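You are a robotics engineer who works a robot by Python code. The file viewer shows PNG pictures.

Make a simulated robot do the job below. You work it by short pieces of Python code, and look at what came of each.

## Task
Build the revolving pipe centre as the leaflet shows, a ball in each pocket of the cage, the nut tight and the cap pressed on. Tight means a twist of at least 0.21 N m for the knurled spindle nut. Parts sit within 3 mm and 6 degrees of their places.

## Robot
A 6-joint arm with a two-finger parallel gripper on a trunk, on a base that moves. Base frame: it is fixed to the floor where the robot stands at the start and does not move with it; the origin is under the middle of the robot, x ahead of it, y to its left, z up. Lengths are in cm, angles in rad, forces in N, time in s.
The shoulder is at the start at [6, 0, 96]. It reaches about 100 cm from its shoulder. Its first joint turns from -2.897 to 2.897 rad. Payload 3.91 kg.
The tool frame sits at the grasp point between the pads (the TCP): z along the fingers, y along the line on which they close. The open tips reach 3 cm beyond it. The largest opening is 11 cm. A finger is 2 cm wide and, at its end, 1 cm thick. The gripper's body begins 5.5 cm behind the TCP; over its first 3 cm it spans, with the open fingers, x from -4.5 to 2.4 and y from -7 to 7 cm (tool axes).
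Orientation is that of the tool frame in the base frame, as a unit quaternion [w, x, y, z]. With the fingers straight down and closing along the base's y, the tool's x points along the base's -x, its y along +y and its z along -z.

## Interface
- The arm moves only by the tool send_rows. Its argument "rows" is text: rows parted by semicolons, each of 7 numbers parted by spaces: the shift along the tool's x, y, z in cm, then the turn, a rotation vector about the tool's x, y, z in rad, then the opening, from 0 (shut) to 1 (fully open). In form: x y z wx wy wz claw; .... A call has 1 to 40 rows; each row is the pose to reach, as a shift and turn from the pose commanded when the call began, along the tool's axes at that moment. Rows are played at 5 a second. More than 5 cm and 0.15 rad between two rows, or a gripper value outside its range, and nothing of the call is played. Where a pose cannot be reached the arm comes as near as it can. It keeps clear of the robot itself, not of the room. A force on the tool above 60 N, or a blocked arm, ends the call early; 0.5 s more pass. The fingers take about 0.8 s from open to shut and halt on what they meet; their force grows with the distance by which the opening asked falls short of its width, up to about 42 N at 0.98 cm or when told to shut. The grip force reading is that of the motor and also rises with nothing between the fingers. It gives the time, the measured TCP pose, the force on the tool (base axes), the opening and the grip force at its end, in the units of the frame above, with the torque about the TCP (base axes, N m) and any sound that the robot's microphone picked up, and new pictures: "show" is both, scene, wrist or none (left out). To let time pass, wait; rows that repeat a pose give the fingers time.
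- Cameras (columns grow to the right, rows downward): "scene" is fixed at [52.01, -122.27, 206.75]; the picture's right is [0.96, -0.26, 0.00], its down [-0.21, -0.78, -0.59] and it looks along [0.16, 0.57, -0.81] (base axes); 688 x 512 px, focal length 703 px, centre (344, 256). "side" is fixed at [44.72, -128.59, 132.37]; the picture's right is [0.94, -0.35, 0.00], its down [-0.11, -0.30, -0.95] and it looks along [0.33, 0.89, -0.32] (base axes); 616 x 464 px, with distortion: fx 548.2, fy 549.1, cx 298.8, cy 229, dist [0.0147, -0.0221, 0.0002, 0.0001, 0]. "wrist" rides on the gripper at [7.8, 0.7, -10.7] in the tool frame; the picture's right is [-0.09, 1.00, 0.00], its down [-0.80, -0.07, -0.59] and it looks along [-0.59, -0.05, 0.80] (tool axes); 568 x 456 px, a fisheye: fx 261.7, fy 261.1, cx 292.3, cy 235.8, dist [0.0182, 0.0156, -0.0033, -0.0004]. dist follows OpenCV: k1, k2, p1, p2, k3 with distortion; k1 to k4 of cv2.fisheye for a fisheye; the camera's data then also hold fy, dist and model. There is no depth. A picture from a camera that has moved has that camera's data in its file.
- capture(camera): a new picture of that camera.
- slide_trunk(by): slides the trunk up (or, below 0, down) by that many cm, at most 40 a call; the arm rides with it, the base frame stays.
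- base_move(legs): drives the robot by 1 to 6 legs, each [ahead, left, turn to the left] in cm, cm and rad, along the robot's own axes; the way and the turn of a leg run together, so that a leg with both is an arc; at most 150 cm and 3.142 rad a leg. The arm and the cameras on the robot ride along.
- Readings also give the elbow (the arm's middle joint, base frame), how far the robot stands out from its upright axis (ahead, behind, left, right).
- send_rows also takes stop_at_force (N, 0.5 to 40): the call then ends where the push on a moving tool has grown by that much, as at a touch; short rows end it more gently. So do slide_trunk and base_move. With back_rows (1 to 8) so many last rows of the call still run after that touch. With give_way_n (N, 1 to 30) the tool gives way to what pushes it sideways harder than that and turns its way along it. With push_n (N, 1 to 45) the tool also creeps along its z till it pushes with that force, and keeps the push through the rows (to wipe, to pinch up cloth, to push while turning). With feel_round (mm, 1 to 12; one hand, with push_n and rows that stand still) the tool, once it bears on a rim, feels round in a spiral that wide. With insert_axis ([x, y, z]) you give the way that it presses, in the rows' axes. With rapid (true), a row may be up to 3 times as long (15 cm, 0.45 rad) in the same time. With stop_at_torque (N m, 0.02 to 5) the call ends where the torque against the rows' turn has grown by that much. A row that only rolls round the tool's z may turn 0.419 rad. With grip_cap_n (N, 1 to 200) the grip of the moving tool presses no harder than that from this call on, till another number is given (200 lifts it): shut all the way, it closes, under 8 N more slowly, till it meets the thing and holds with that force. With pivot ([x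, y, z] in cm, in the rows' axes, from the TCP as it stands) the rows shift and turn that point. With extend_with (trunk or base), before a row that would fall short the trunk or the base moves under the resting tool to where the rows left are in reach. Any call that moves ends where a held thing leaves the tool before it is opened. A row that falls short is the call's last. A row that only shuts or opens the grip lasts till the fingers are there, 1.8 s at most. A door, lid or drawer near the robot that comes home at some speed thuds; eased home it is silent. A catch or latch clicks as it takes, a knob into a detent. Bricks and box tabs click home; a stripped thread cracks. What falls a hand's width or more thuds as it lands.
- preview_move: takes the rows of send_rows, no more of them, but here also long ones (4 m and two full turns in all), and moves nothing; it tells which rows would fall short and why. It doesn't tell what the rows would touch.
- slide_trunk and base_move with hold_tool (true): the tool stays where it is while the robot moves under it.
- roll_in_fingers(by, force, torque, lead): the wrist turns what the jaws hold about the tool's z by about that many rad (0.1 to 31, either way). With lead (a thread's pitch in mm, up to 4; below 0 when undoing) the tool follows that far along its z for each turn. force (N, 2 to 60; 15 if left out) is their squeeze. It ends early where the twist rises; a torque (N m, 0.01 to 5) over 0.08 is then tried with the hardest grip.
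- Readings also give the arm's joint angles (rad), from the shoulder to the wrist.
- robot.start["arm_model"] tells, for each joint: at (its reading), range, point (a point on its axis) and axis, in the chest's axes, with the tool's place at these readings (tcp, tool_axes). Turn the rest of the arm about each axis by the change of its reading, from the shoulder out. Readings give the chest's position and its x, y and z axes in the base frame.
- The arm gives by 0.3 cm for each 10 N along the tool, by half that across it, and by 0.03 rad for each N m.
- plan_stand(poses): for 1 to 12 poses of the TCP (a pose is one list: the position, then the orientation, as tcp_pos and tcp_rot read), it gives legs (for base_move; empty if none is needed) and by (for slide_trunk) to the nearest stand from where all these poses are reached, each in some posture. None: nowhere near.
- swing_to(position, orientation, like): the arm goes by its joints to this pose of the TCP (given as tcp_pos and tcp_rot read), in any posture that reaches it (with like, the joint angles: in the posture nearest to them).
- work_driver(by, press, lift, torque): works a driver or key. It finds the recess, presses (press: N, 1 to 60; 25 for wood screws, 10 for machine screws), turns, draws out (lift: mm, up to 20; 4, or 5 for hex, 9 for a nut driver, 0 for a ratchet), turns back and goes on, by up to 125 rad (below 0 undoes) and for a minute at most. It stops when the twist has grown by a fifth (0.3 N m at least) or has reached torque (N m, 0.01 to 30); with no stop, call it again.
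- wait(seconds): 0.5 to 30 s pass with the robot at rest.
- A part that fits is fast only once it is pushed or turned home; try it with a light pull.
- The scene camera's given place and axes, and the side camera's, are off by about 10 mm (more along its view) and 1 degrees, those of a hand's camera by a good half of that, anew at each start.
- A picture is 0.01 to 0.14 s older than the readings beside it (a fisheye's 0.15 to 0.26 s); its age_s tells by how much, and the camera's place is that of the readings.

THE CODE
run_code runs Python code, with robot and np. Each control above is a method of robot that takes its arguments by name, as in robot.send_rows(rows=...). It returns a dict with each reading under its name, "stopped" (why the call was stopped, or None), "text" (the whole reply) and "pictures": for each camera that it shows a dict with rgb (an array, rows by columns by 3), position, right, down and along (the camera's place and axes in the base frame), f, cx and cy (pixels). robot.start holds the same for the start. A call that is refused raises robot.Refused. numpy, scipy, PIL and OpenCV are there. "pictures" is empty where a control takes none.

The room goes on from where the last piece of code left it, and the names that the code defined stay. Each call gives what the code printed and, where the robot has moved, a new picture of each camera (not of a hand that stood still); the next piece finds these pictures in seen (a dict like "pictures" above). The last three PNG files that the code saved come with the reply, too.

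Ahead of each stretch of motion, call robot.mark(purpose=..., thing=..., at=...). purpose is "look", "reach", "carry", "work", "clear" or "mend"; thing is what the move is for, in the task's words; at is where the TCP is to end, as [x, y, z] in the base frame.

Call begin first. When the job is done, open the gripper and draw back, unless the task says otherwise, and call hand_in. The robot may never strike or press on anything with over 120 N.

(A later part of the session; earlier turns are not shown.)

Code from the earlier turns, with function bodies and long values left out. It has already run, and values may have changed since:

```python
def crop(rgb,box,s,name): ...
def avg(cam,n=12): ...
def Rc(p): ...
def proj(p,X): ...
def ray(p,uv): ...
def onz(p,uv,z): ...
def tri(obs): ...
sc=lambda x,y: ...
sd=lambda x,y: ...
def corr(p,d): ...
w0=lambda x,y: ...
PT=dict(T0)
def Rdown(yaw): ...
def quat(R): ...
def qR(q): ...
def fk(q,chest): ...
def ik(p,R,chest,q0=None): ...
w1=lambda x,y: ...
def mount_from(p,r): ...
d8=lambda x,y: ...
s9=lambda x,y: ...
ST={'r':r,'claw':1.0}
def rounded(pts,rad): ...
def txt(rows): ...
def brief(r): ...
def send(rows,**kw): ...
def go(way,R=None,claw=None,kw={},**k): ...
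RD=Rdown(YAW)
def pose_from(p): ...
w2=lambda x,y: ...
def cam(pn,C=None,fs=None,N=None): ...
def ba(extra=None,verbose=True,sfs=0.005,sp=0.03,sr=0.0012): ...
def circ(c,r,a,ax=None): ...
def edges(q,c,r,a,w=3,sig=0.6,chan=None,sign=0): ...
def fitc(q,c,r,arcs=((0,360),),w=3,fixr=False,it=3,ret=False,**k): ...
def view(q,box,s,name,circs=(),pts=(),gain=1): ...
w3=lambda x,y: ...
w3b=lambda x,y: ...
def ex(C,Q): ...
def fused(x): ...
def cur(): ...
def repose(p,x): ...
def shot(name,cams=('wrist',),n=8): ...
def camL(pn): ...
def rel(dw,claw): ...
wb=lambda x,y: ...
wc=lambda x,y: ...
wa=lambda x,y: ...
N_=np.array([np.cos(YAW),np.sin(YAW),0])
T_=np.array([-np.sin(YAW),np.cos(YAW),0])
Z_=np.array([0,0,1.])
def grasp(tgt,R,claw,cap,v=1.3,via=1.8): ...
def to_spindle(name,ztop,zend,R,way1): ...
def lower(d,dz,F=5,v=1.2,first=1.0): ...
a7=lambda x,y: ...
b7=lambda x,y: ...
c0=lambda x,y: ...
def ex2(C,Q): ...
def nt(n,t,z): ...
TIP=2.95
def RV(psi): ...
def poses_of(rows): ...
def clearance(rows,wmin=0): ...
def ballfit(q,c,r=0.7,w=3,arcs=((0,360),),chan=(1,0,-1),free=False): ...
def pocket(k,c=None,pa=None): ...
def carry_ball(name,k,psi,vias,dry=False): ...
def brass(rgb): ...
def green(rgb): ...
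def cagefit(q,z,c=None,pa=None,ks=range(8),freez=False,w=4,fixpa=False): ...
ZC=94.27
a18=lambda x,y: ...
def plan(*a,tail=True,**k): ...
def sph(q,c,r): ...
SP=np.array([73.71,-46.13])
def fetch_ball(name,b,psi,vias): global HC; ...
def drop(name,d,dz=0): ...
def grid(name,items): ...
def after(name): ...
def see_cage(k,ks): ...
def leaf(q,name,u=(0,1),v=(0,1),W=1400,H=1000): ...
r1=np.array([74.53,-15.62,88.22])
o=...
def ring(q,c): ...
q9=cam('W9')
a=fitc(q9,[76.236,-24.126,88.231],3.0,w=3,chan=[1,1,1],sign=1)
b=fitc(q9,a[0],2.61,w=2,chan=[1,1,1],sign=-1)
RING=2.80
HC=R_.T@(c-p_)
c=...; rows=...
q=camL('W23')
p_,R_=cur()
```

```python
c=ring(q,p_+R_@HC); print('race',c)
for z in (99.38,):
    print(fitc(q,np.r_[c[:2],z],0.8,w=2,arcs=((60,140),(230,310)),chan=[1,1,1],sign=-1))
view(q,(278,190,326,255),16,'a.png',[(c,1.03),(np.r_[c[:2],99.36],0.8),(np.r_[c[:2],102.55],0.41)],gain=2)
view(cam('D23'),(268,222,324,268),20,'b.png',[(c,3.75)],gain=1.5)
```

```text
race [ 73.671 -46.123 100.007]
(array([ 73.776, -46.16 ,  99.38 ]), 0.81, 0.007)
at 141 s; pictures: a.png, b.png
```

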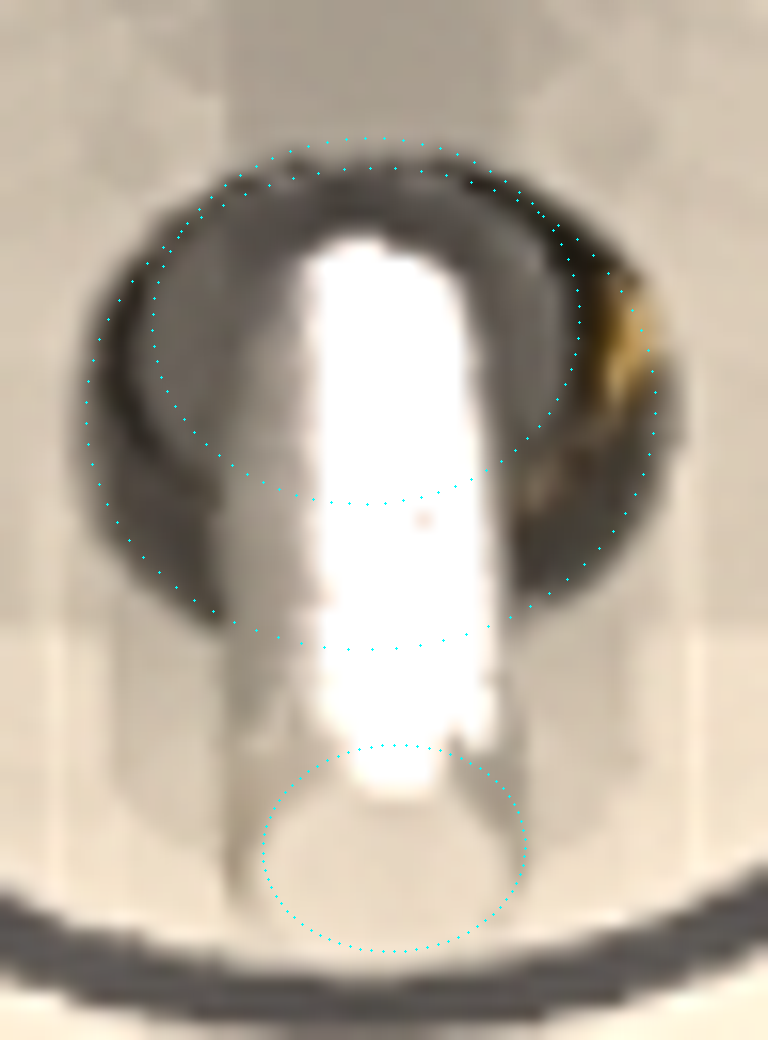

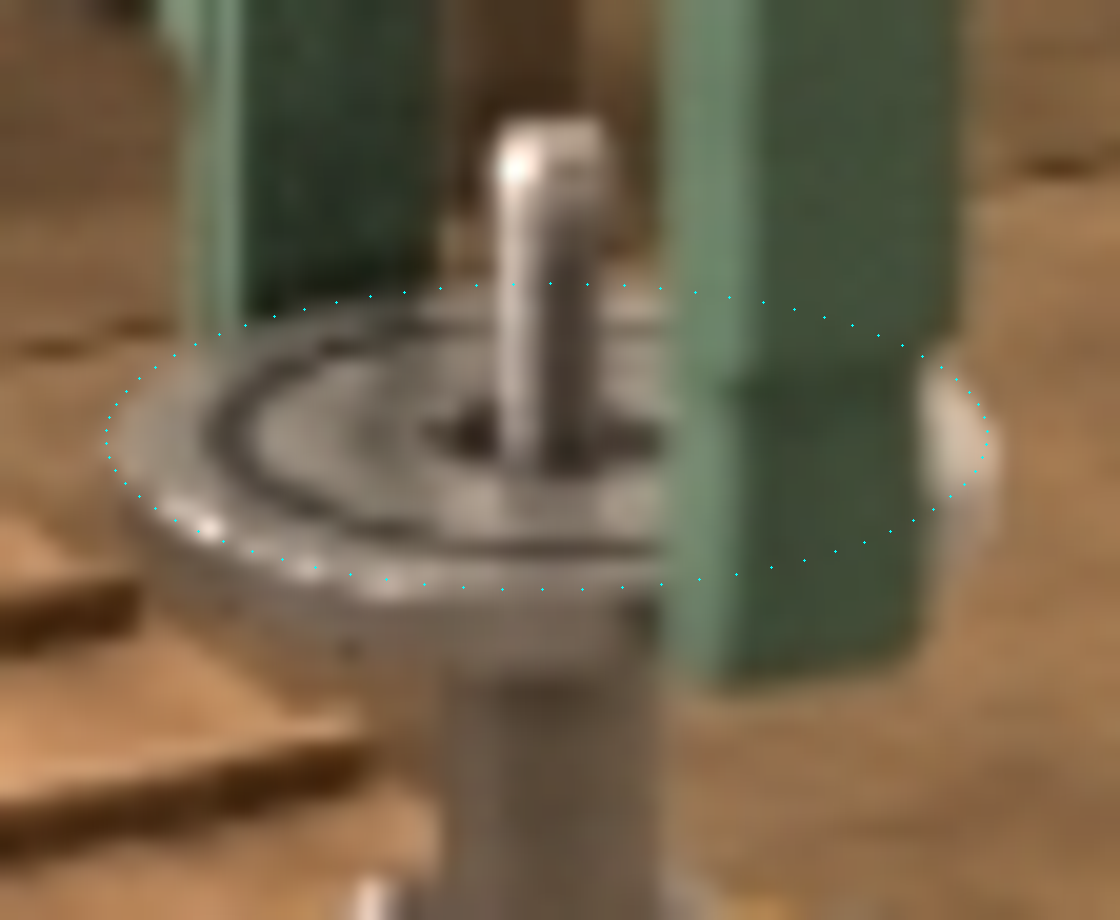

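```python
lower((-0.08*T_+0.01*N_)[:2],95.3-c[2],F=7,first=0.12)
W24,D24=shot('24',('wrist','side'))
q=camL('W24'); p_,R_=cur(); print(p_+R_@HC, ring(q,p_+R_@HC), fitc(q,PT['tip'],0.41,w=4))
view(q,(200,120,400,300),5.5,'a.png',[(p_+R_@HC,3.75)],gain=1.4)
view(cam('D24'),(245,215,345,325),10,'b.png',[(p_+R_@HC,3.75)],gain=1.3)
```

```text
t 143.9 pos [73.6, -46.18, 98.01] rot [0.    0.002 0.16 ] F [-2.6, 0.8, -0.9] T [-0.04, 0.06, 0.0] w 7.45 gf 33.7 stop stopped in row 10: the force on the tool changed by as much as was asked; the commanded pose now lies on the row's line, as far along as the tool got
    ["joints allow a turn about the tool's z of: [3.142, -2.793]", "stopped in row 10: the force on the tool changed by as much as was asked; the commanded pose now lies on the row's line, as far along as the tool got"]
[ 73.732 -46.175  95.667] [ 73.738 -46.172  95.665] (array([ 73.703, -46.067, 102.574]), 0.359, 0.016)
at 144 s; pictures: scene, wrist, side, a.png, b.png
```

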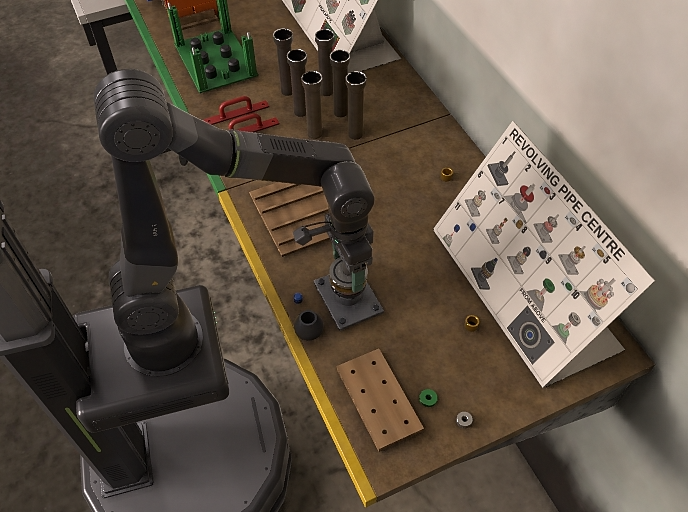

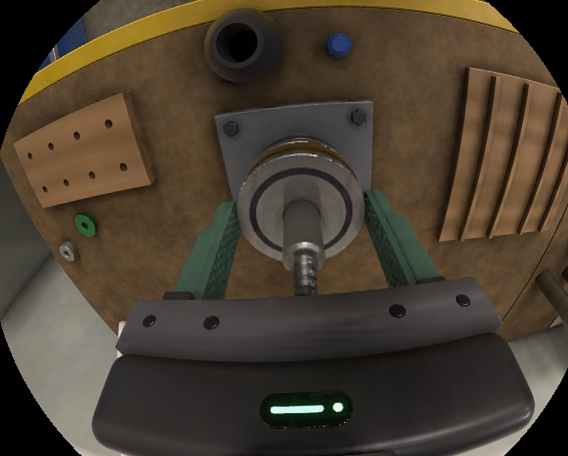

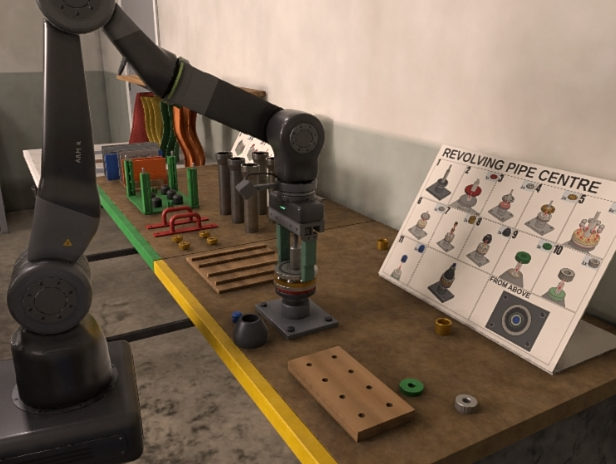

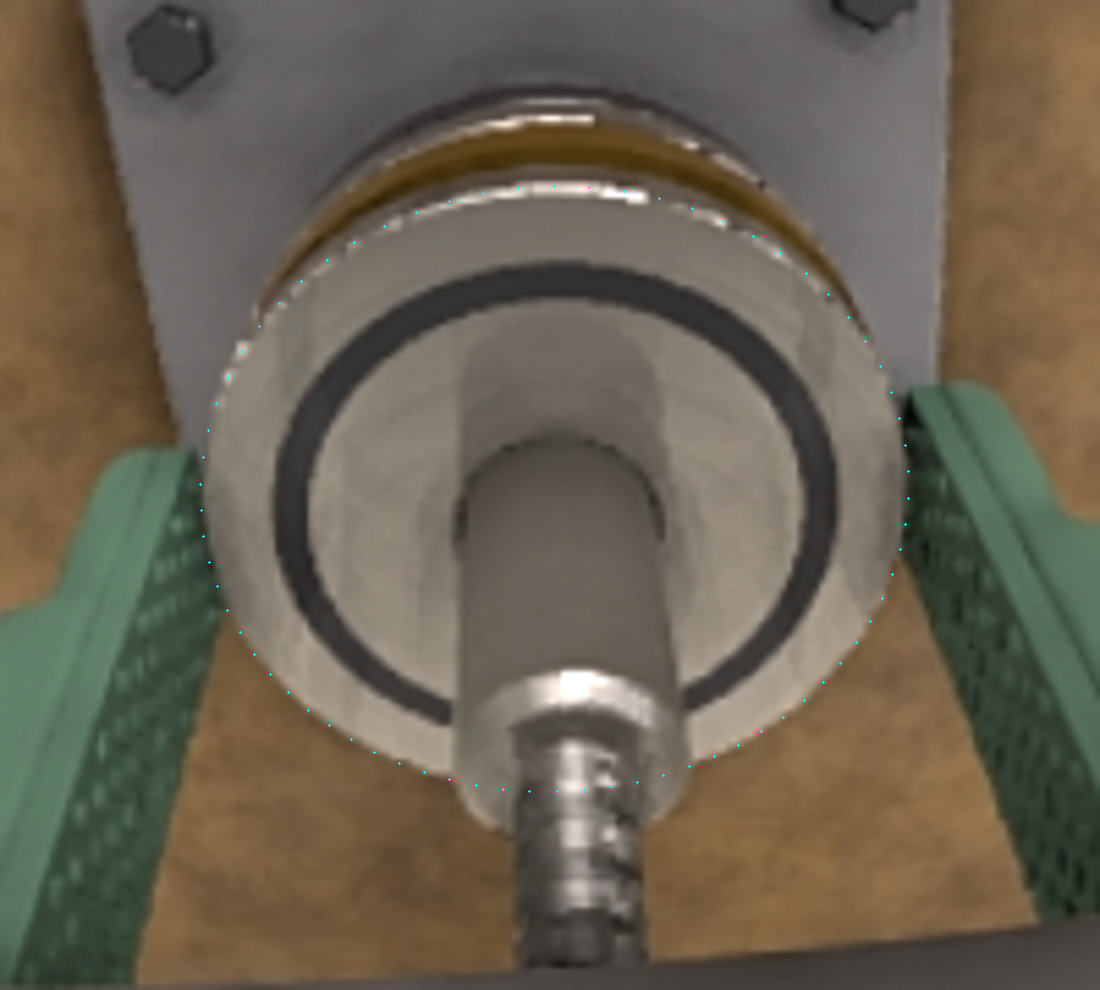

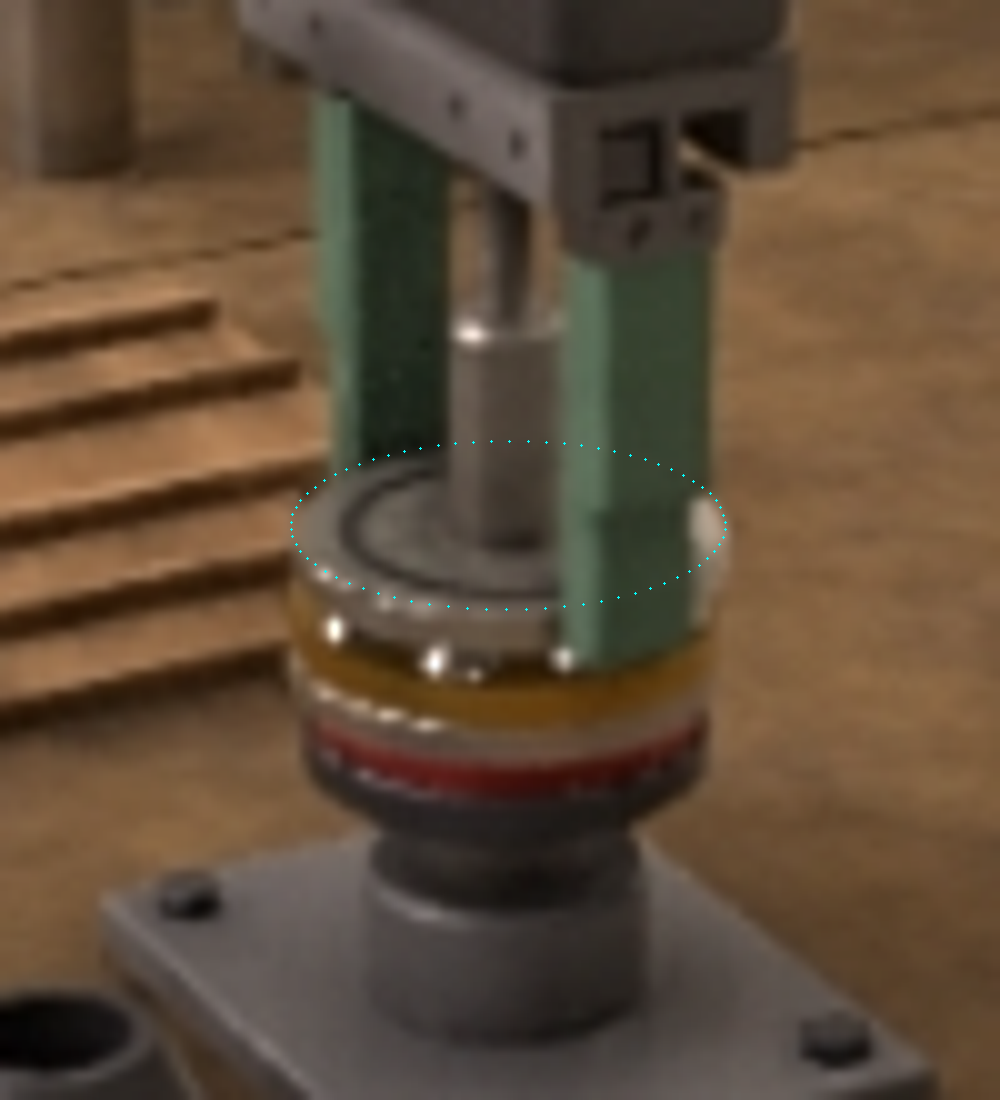

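```python
p_,R_=cur()
robot.mark(purpose='clear',thing='upper race',at=list(p_+5*N_+2.5*Z_))
send([[0,0,0,0,0,0,0.79]])
b=PT['bushA']; robot.mark(purpose='reach',thing='first bush',at=list(b+[0,0,TIP-1.4]))
p_,R_=cur()
rows=plan([p_+[0,0,1.5]+1*N_,p_+8*N_+2*Z_,b+[0,0,TIP+6]-2.5*N_,b+[0,0,TIP+1.6]],RD,claw=0.40,rad=[1.5,4,4],claw_span=(.35,.9),v=3.6,acc=.9)
print(len(rows),clearance(rows))
if clearance(rows)[0]>.45:
    send(rows)
    W25,D25,S25=shot('25',('wrist','side','scene')); q=camL('W25')
    view(q,(250,140,350,240),10,'a.png',[(b,1.02),(b,1.3),(b-[0,0,1.9],1.3)])
    view(cam('D25'),(265,215,330,315),10,'b.png',gain=1.3)
```

```text
t 144.7 pos [73.67, -46.21, 97.9] rot [0.    0.002 0.16 ] F [-0.2, -0.2, 0.0] T [-0.01, -0.02, 0.0] w 8.65 gf 0.0 stop None
    ['mean force: [-1.61, 0.35, 0.14]', "joints allow a turn about the tool's z of: [3.142, -2.793]"]
13 (0.96, 'body', 0)
t 148.0 pos [95.56, -59.27, 92.4] rot [-0.002 -0.002  0.164] F [-0.3, -0.1, -0.8] T [-0.04, 0.04, 0.02] w 4.43 gf 0.0 stop None
    ["joints allow a turn about the tool's z of: [3.316, -2.618]"]
at 148 s; pictures: scene, wrist, side, a.png, b.png
```

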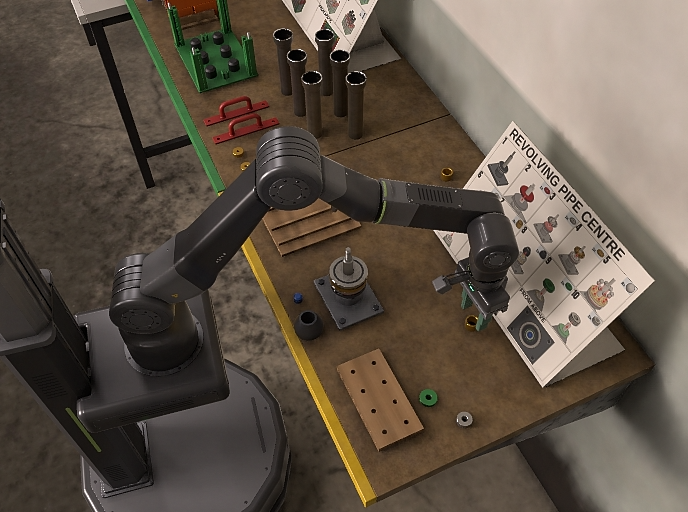

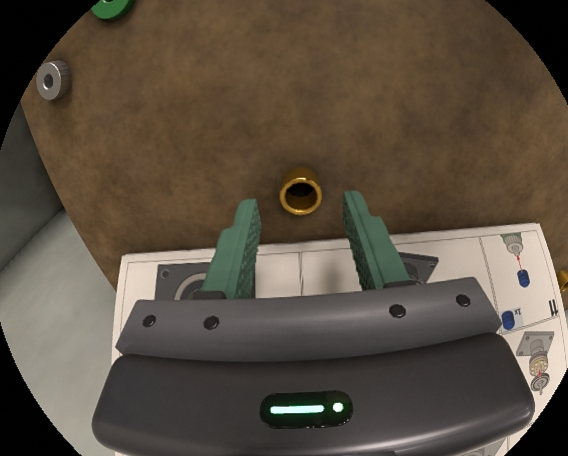

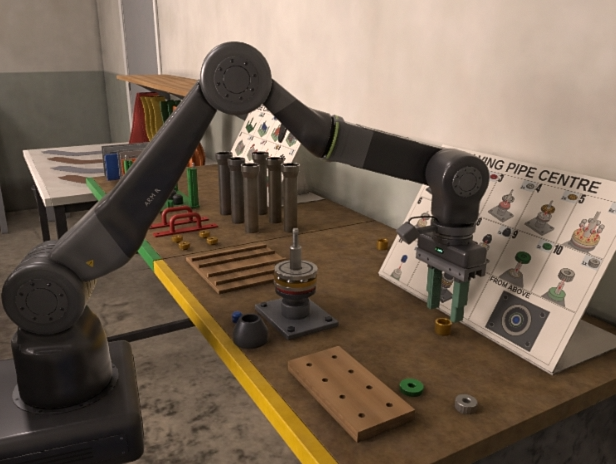

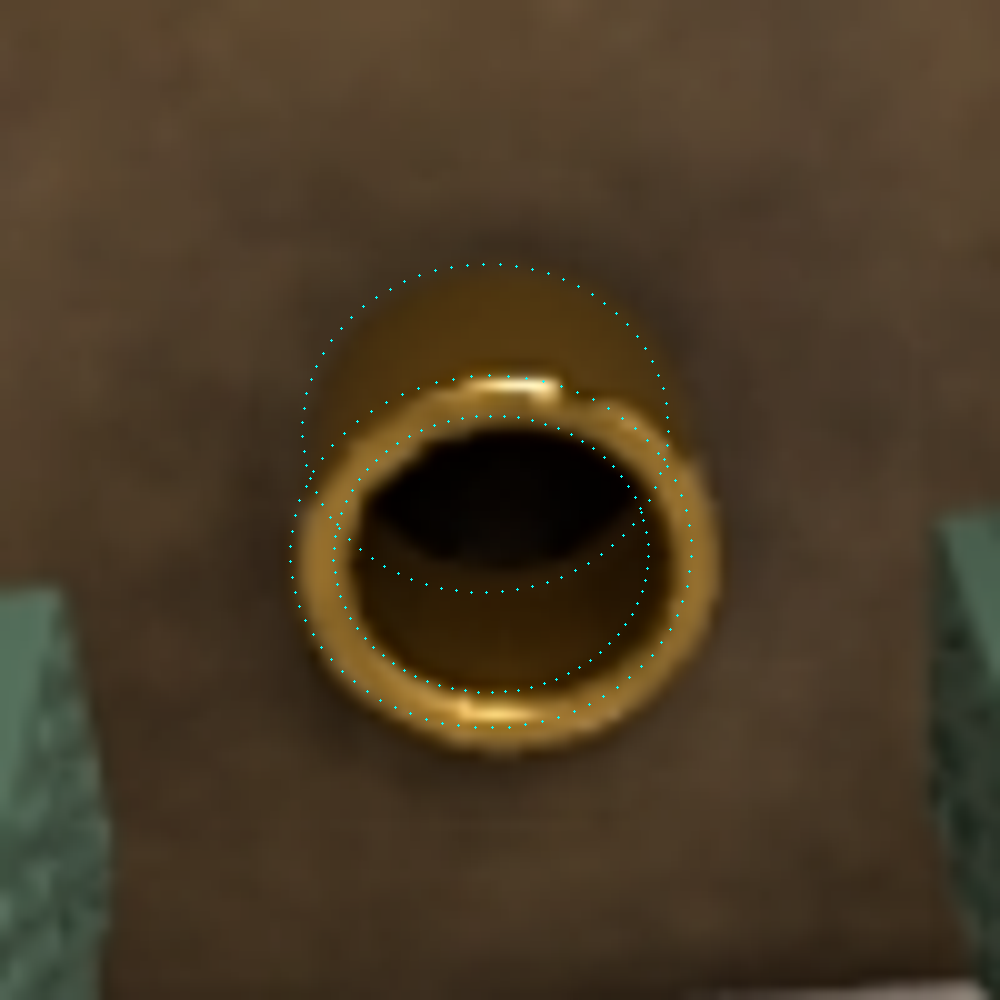

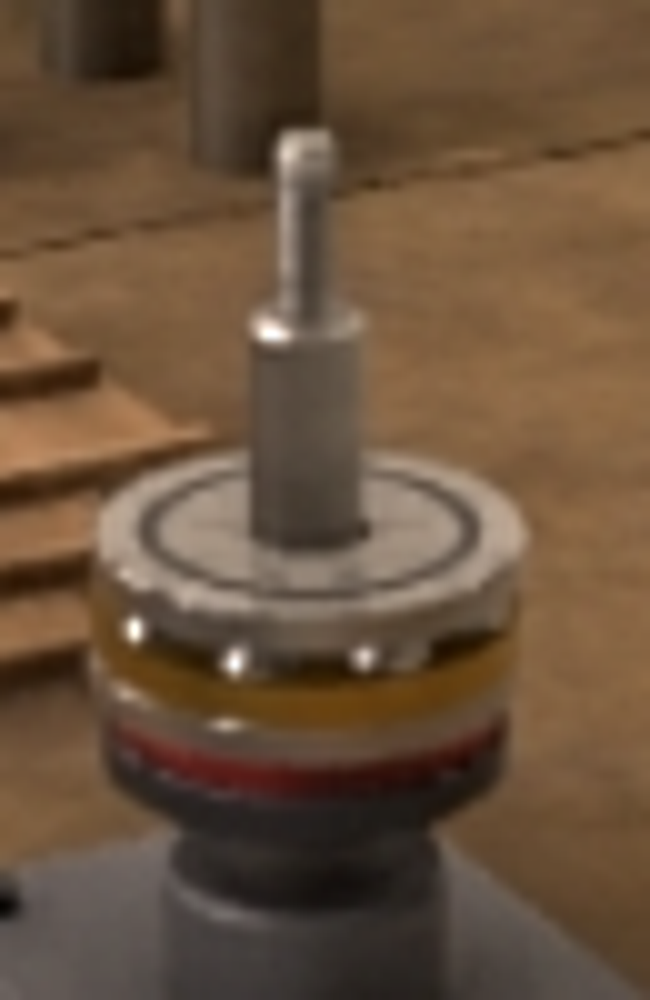

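```python
def bushfit(q,c):
    a=fitc(q,c,1.03,w=4,chan=[1,1,0],sign=1); return a
o=bushfit(q,b); print(o, fitc(q,o[0],1.36,arcs=((-80,100),),chan=[1,1,0],sign=-1))
grasp(np.r_[o[0][:2],87.86+TIP-1.35],RD,0.38,25)
W26=shot('26'); q=camL('W26'); p_,R_=cur(); o=bushfit(q,o[0]); HC=R_.T@(o[0]-p_); print(o,HC)
view(q,(250,160,350,260),8,'a.png',[o[:2],(o[0]-[0,0,1.9],1.36)])
def onto_stud(name,R,ztop,zend,lift=9,hover=106.5,wmin=2.7,back=0):
    off=-R@HC; p_,_=cur(); robot.mark(purpose='carry',thing=name,at=list(np.r_[SP,zend]+off))
    d=np.r_[p_[:2]-off[:2]-SP,0]; d/=np.linalg.norm(d)
    rows=plan([p_+[0,0,lift]+back*d*-1,np.r_[SP,hover+.6]+off+8*d,np.r_[SP,hover]+off,np.r_[SP,ztop]+off],R,rad=[7,6,1.3],acc=.7,v1=.15)
    print(len(rows),clearance(rows,wmin)); return send(rows)
SP=np.array([73.72,-46.15]); SP3=np.r_[SP,0]
if 2.5<ST['r']['grip_width']<2.9:
    onto_stud('first bush',RD,101.9,97.5,back=2)
    W27,D27=shot('27',('wrist','side')); q=camL('W27'); p_,R_=cur()
    o=bushfit(q,p_+R_@HC); print('bush',o,'pred',p_+R_@HC)
    view(q,(268,185,334,255),15,'b.png',[(o[0],1.03),(np.r_[o[0][:2],102.57],.41)],gain=1.5)
    view(cam('D27'),(272,210,322,260),20,'c.png',[(o[0],1.36),(np.r_[SP,102.57],.41),(np.r_[SP,99.2],1)],gain=1.4)
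```

```text
(array([ 95.483, -59.176,  87.868]), 1.044, 0.013) (array([ 95.495, -59.199,  87.868]), 1.361, 0.007)
t 150.7 pos [95.35, -59.17, 89.45] rot [ 0.    -0.002  0.164] F [0.1, -0.6, 0.2] T [-0.02, 0.04, -0.01] w 2.6 gf 23.3 stop None
    ['mean force: [0.01, 0.04, -0.09]', "joints allow a turn about the tool's z of: [3.316, -2.618]"]
(array([ 95.508, -59.111,  87.868]), 1.052, 0.011) [-0.07   0.003  1.634]
16 (0.81, 'F+', 15)
t 154.1 pos [73.83, -46.18, 103.75] rot [0.004 0.008 0.152] F [-1.1, 0.7, -0.4] T [0.0, 0.04, 0.01] w 2.6 gf 23.2 stop None
    ["joints allow a turn about the tool's z of: [3.142, -2.793]"]
bush (array([ 73.95 , -46.118, 102.048]), 1.091, 0.024) pred [ 73.909 -46.158 102.048]
at 154 s; pictures: scene, wrist, side, a.png, b.png, c.png
```

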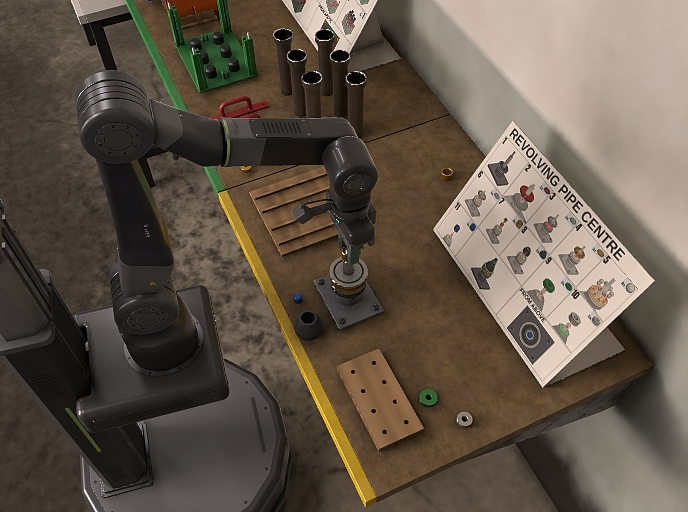

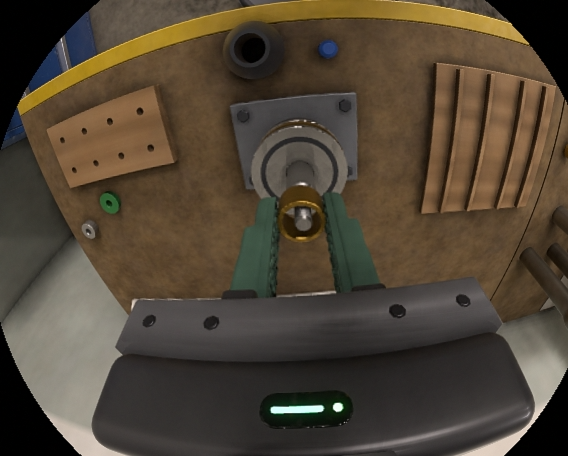

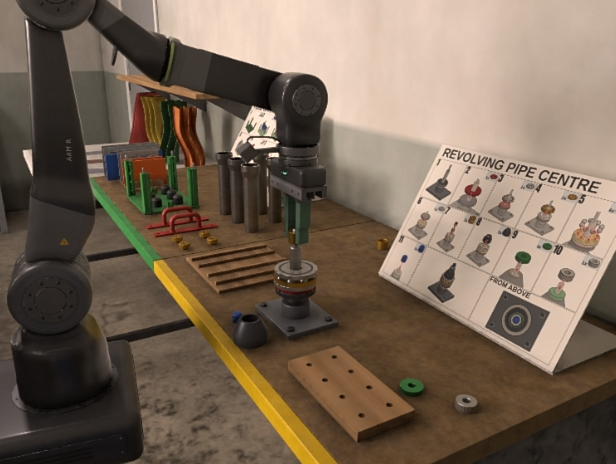

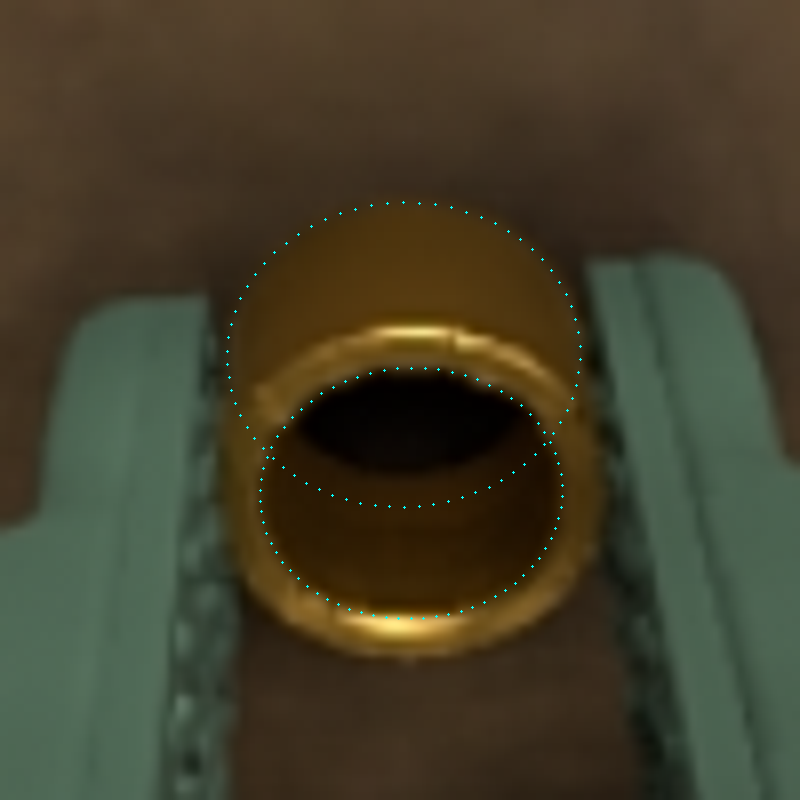

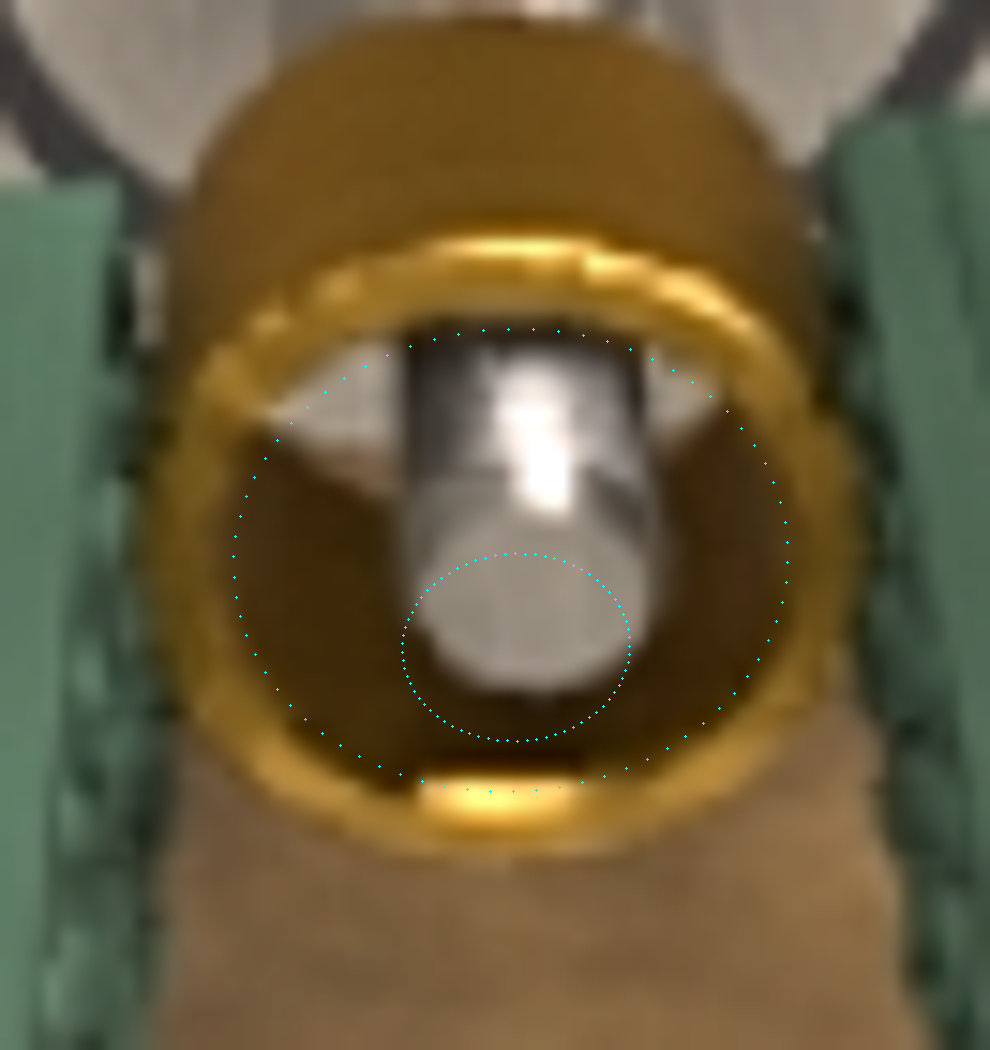

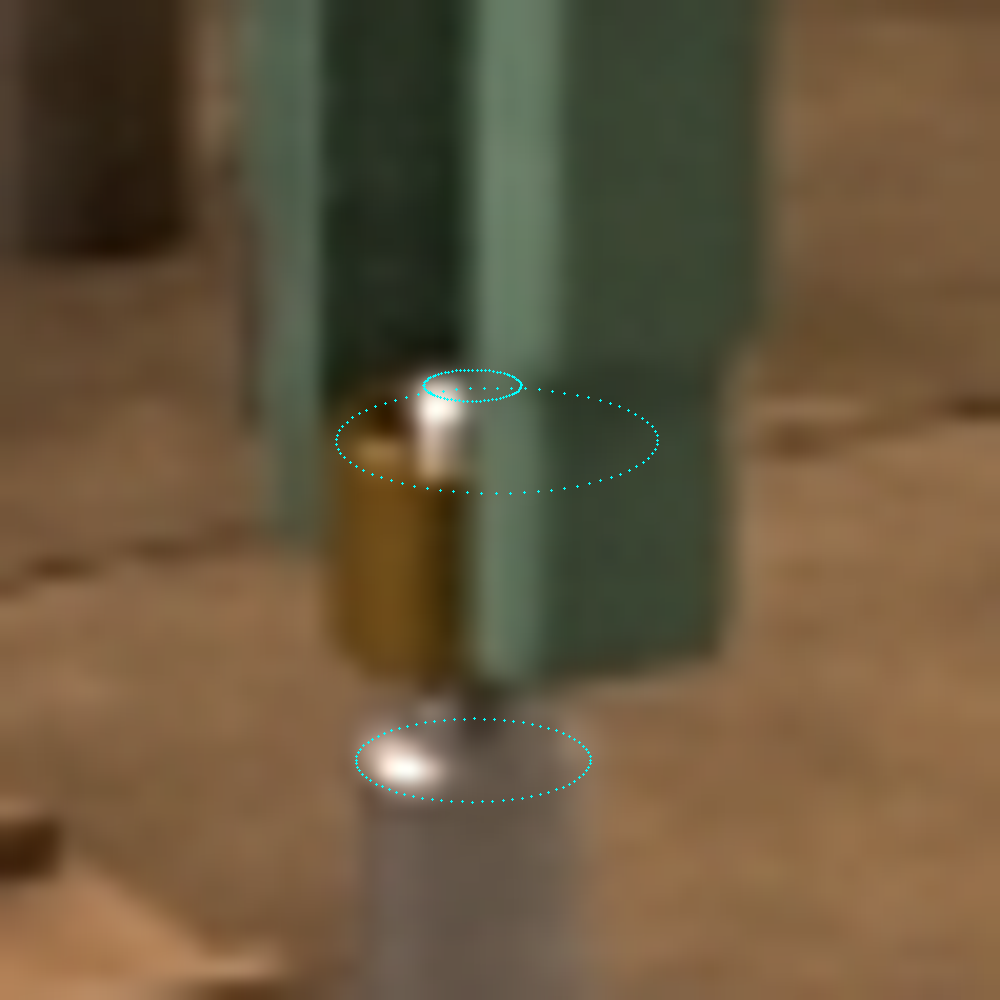

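```python
def locate(q,tip0,ring_arcs=((105,275),)):
    tp=fitc(q,tip0,0.41,w=3,chan=[0,0,1],sign=-1,fixr=False)
    c=np.r_[tp[0][:2],95.6]
    a=fitc(q,c,3.01,w=3,chan=[1,1,1],sign=1,arcs=ring_arcs); b=fitc(q,a[0],2.62,w=2,chan=[1,1,1],sign=-1,arcs=ring_arcs)
    print('tip',tp,'ring',a,b)
    return tp[0],(a[0]+b[0])/2,(a[1]+b[1])/2
tp,rc_,rr=locate(q,onz(q,[268+532/15-.5,185+598/15-.5],102.57)[0])
bo=fitc(q,p_+R_@HC,1.36,w=2,arcs=((-45,60),),fixr=True,chan=[1,0,-1],sign=-1); bb=fitc(q,p_+R_@HC-[0,0,1.9],1.36,w=2,arcs=((130,250),),fixr=True,chan=[1,0,-1],sign=-1)
print('bush top',bo,'bottom',bb,'pred',p_+R_@HC)
view(q,(240,110,360,255),7.5,'a.png',[(rc_,rr),(tp,.41),(p_+R_@HC,1.36),(p_+R_@HC-[0,0,1.9],1.36)],gain=1.4)
```

```text
tip (array([ 73.726, -46.067, 102.57 ]), 0.407, 0.006) ring (array([ 73.727, -46.093,  95.6  ]), 2.974, 0.001) (array([ 73.721, -46.095,  95.6  ]), 2.589, 0.007)
bush top (array([ 73.931, -46.148, 102.048]), 1.36, 0.008) bottom (array([ 73.898, -46.153, 100.148]), 1.36, 0.008) pred [ 73.909 -46.158 102.048]
at 154 s; pictures: a.png
```

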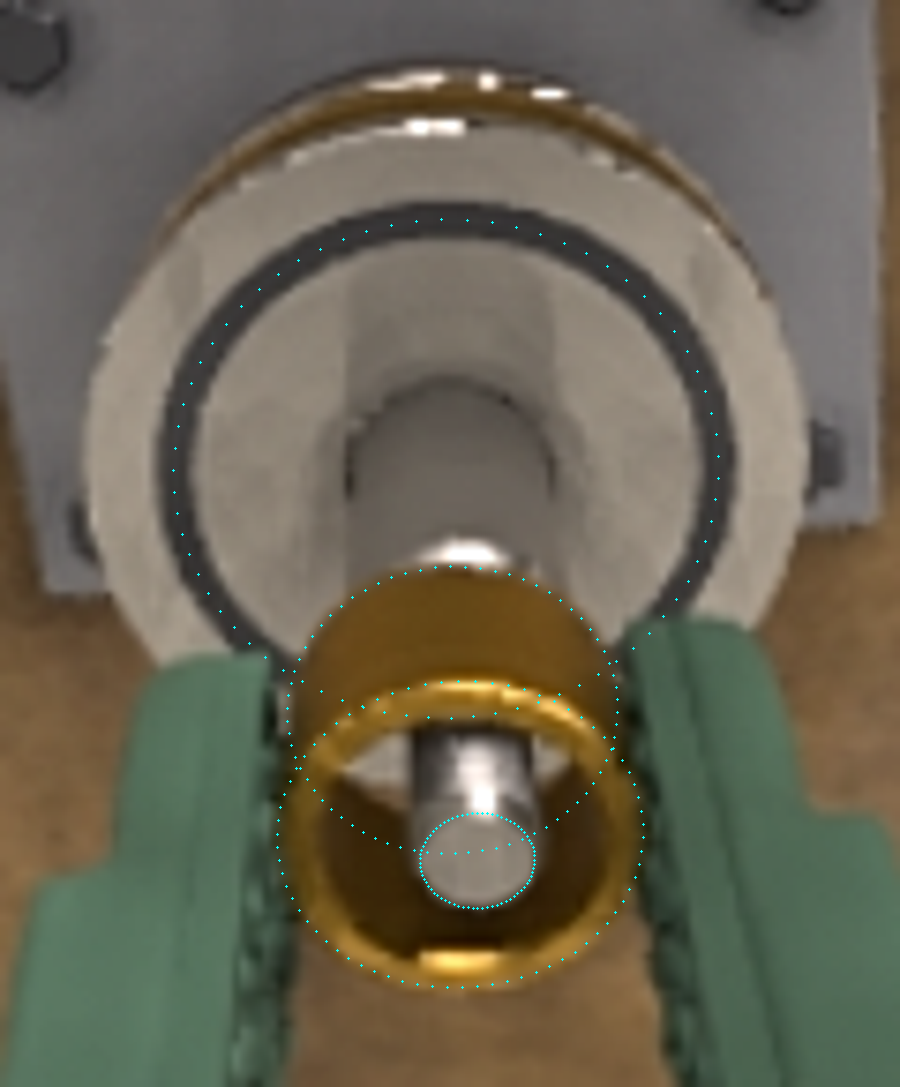

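```python
def lower(d,dz,F=5,v=1.2,first=1.0,R=None):
    p_,R_=cur(); d=np.r_[d[:2],0]; R=R_ if R is None else R; d=d+(R_@HC-R@HC); d[2]=0
    L=abs(dz); return go([p_+d+[0,0,-first],p_+d+[0,0,dz]],R,v=v,acc=0.12,rad=0.15,v0=0.3,v1=0.08,rot_span=(0,min(1,(first+.3)/L)),tail=False,kw=dict(stop_at_force=F))
lower((-0.13*N_+0.105*T_)[:2],97.25-(p_+R_@HC)[2],F=10,first=0.35,R=RD)
W28,D28=shot('28',('wrist','side')); q=camL('W28'); p_,R_=cur(); print(p_+R_@HC)
view(q,(230,130,370,300),6,'a.png',[(p_+R_@HC,1.36)],gain=1.4)
view(cam('D28'),(265,215,330,315),10,'b.png',[(p_+R_@HC,1.36)],gain=1.3)
```

```text
t 156.8 pos [73.7, -46.17, 99.03] rot [0.    0.    0.162] F [1.9, -0.8, 1.1] T [-0.02, -0.06, 0.0] w 2.6 gf 23.9 stop None
    ["joints allow a turn about the tool's z of: [3.142, -2.793]"]
[ 73.746 -46.126  97.323]
at 157 s; pictures: scene, wrist, side, a.png, b.png
```

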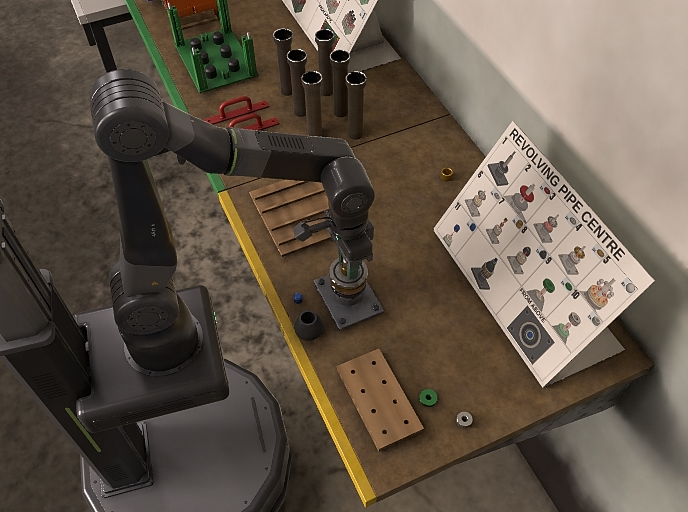

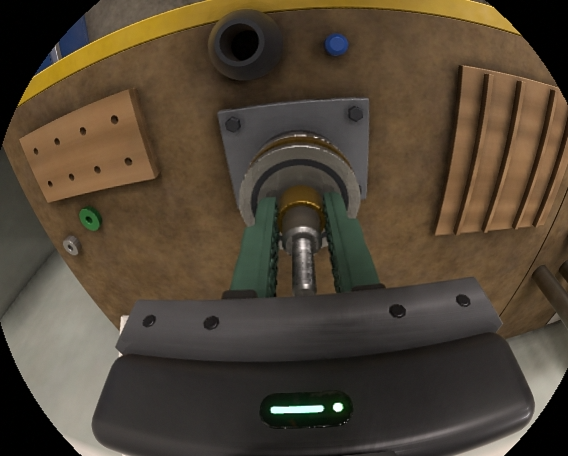

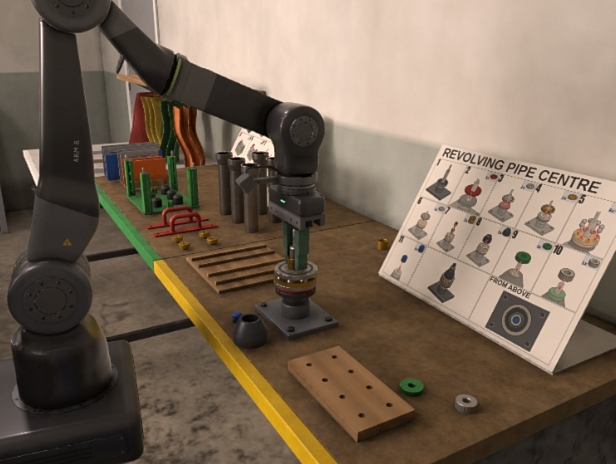

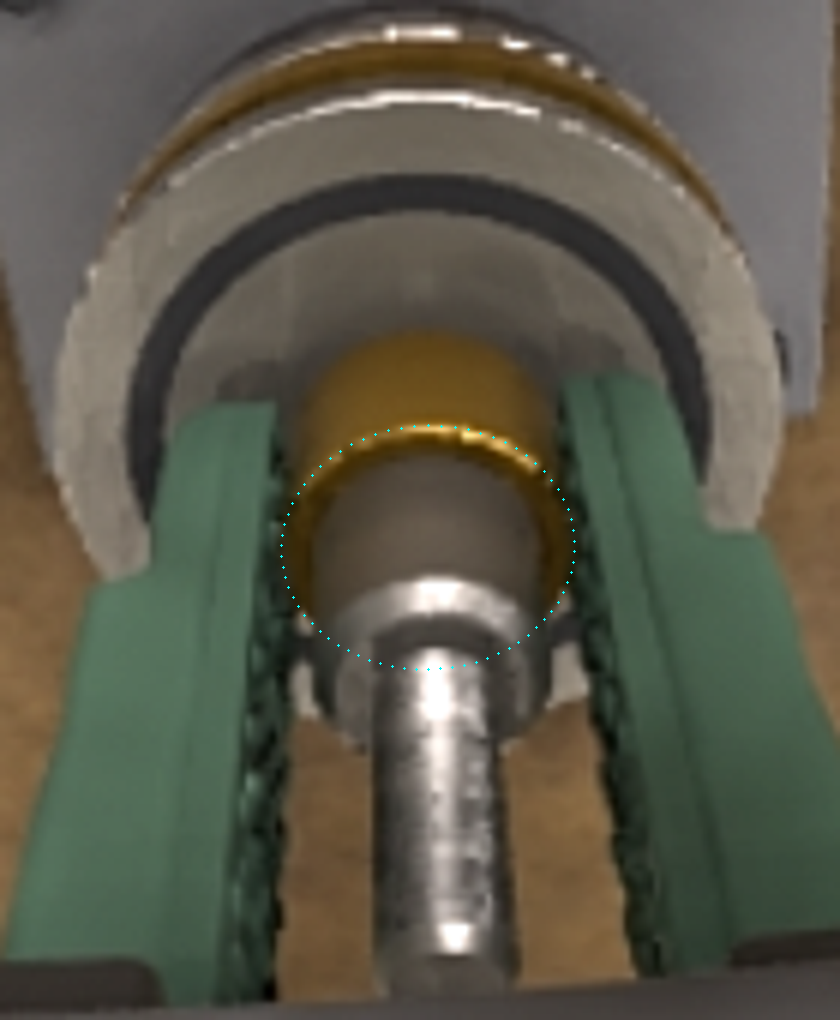

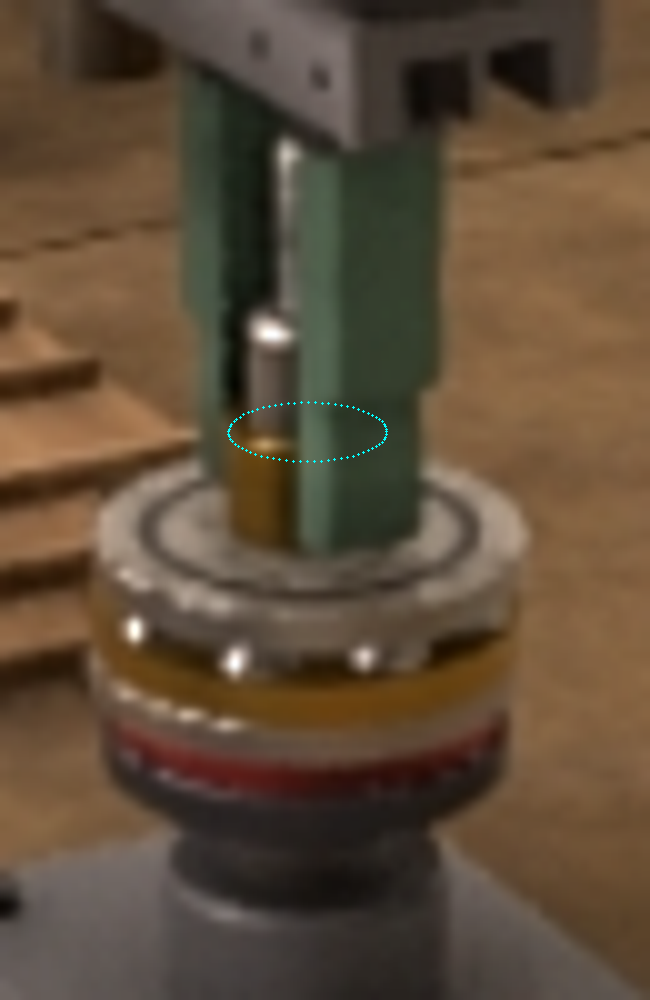

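```python
p_,R_=cur()
robot.mark(purpose='clear',thing='first bush',at=list(p_+4*N_+2*Z_))
send([[0,0,0,0,0,0,0.40]])
b=PT['bushB']; robot.mark(purpose='reach',thing='second bush',at=list(b+[0,0,TIP-1.35]))
p_,R_=cur()
rows=plan([p_+[0,0,1.0]+1*N_,p_+7*N_+1.5*Z_,b+[0,0,TIP+6.5]-4*N_-1*T_,b+[0,0,TIP+1.6]],RD,claw=0.40,rad=[1.2,4,5],v=4,acc=.9)
print(len(rows),clearance(rows),robot.preview_move(rows=txt(rows))['text'])
if clearance(rows)[0]>.45:
    send(rows)
    W29,D29,S29=shot('29',('wrist','side','scene')); q=camL('W29')
    o=bushfit(q,b); print(o); o=bushfit(q,o[0]); print(o, fitc(q,o[0],1.36,arcs=((-80,100),),chan=[1,1,0],sign=-1))
    view(q,(250,140,350,240),9,'a.png',[o[:2],(o[0]-[0,0,1.9],1.36)])
    view(cam('D29'),(265,215,330,315),10,'b.png',[(np.r_[SP,97.5],1.36)],gain=1.3)
```

```text
t 157.6 pos [73.71, -46.07, 98.84] rot [0.    0.002 0.162] F [0.0, -0.2, 0.6] T [0.04, 0.03, -0.02] w 4.39 gf 0.1 stop None
    ['mean force: [1.03, -0.51, 0.83]', "joints allow a turn about the tool's z of: [3.142, -2.793]"]
16 (1.19, 'f-', 0) every row is in reach
t 161.9 pos [104.94, -20.11, 92.53] rot [ 0.    -0.006  0.16 ] F [0.1, 0.2, 0.6] T [0.01, 0.02, -0.02] w 4.39 gf 0.1 stop None
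    ["joints allow a turn about the tool's z of: [2.793, -3.142]"]
(array([104.846, -20.213,  87.868]), 1.038, 0.012)
(array([104.846, -20.213,  87.868]), 1.037, 0.013) (array([104.902, -20.229,  87.868]), 1.328, 0.007)
at 162 s; pictures: scene, wrist, side, a.png, b.png
```

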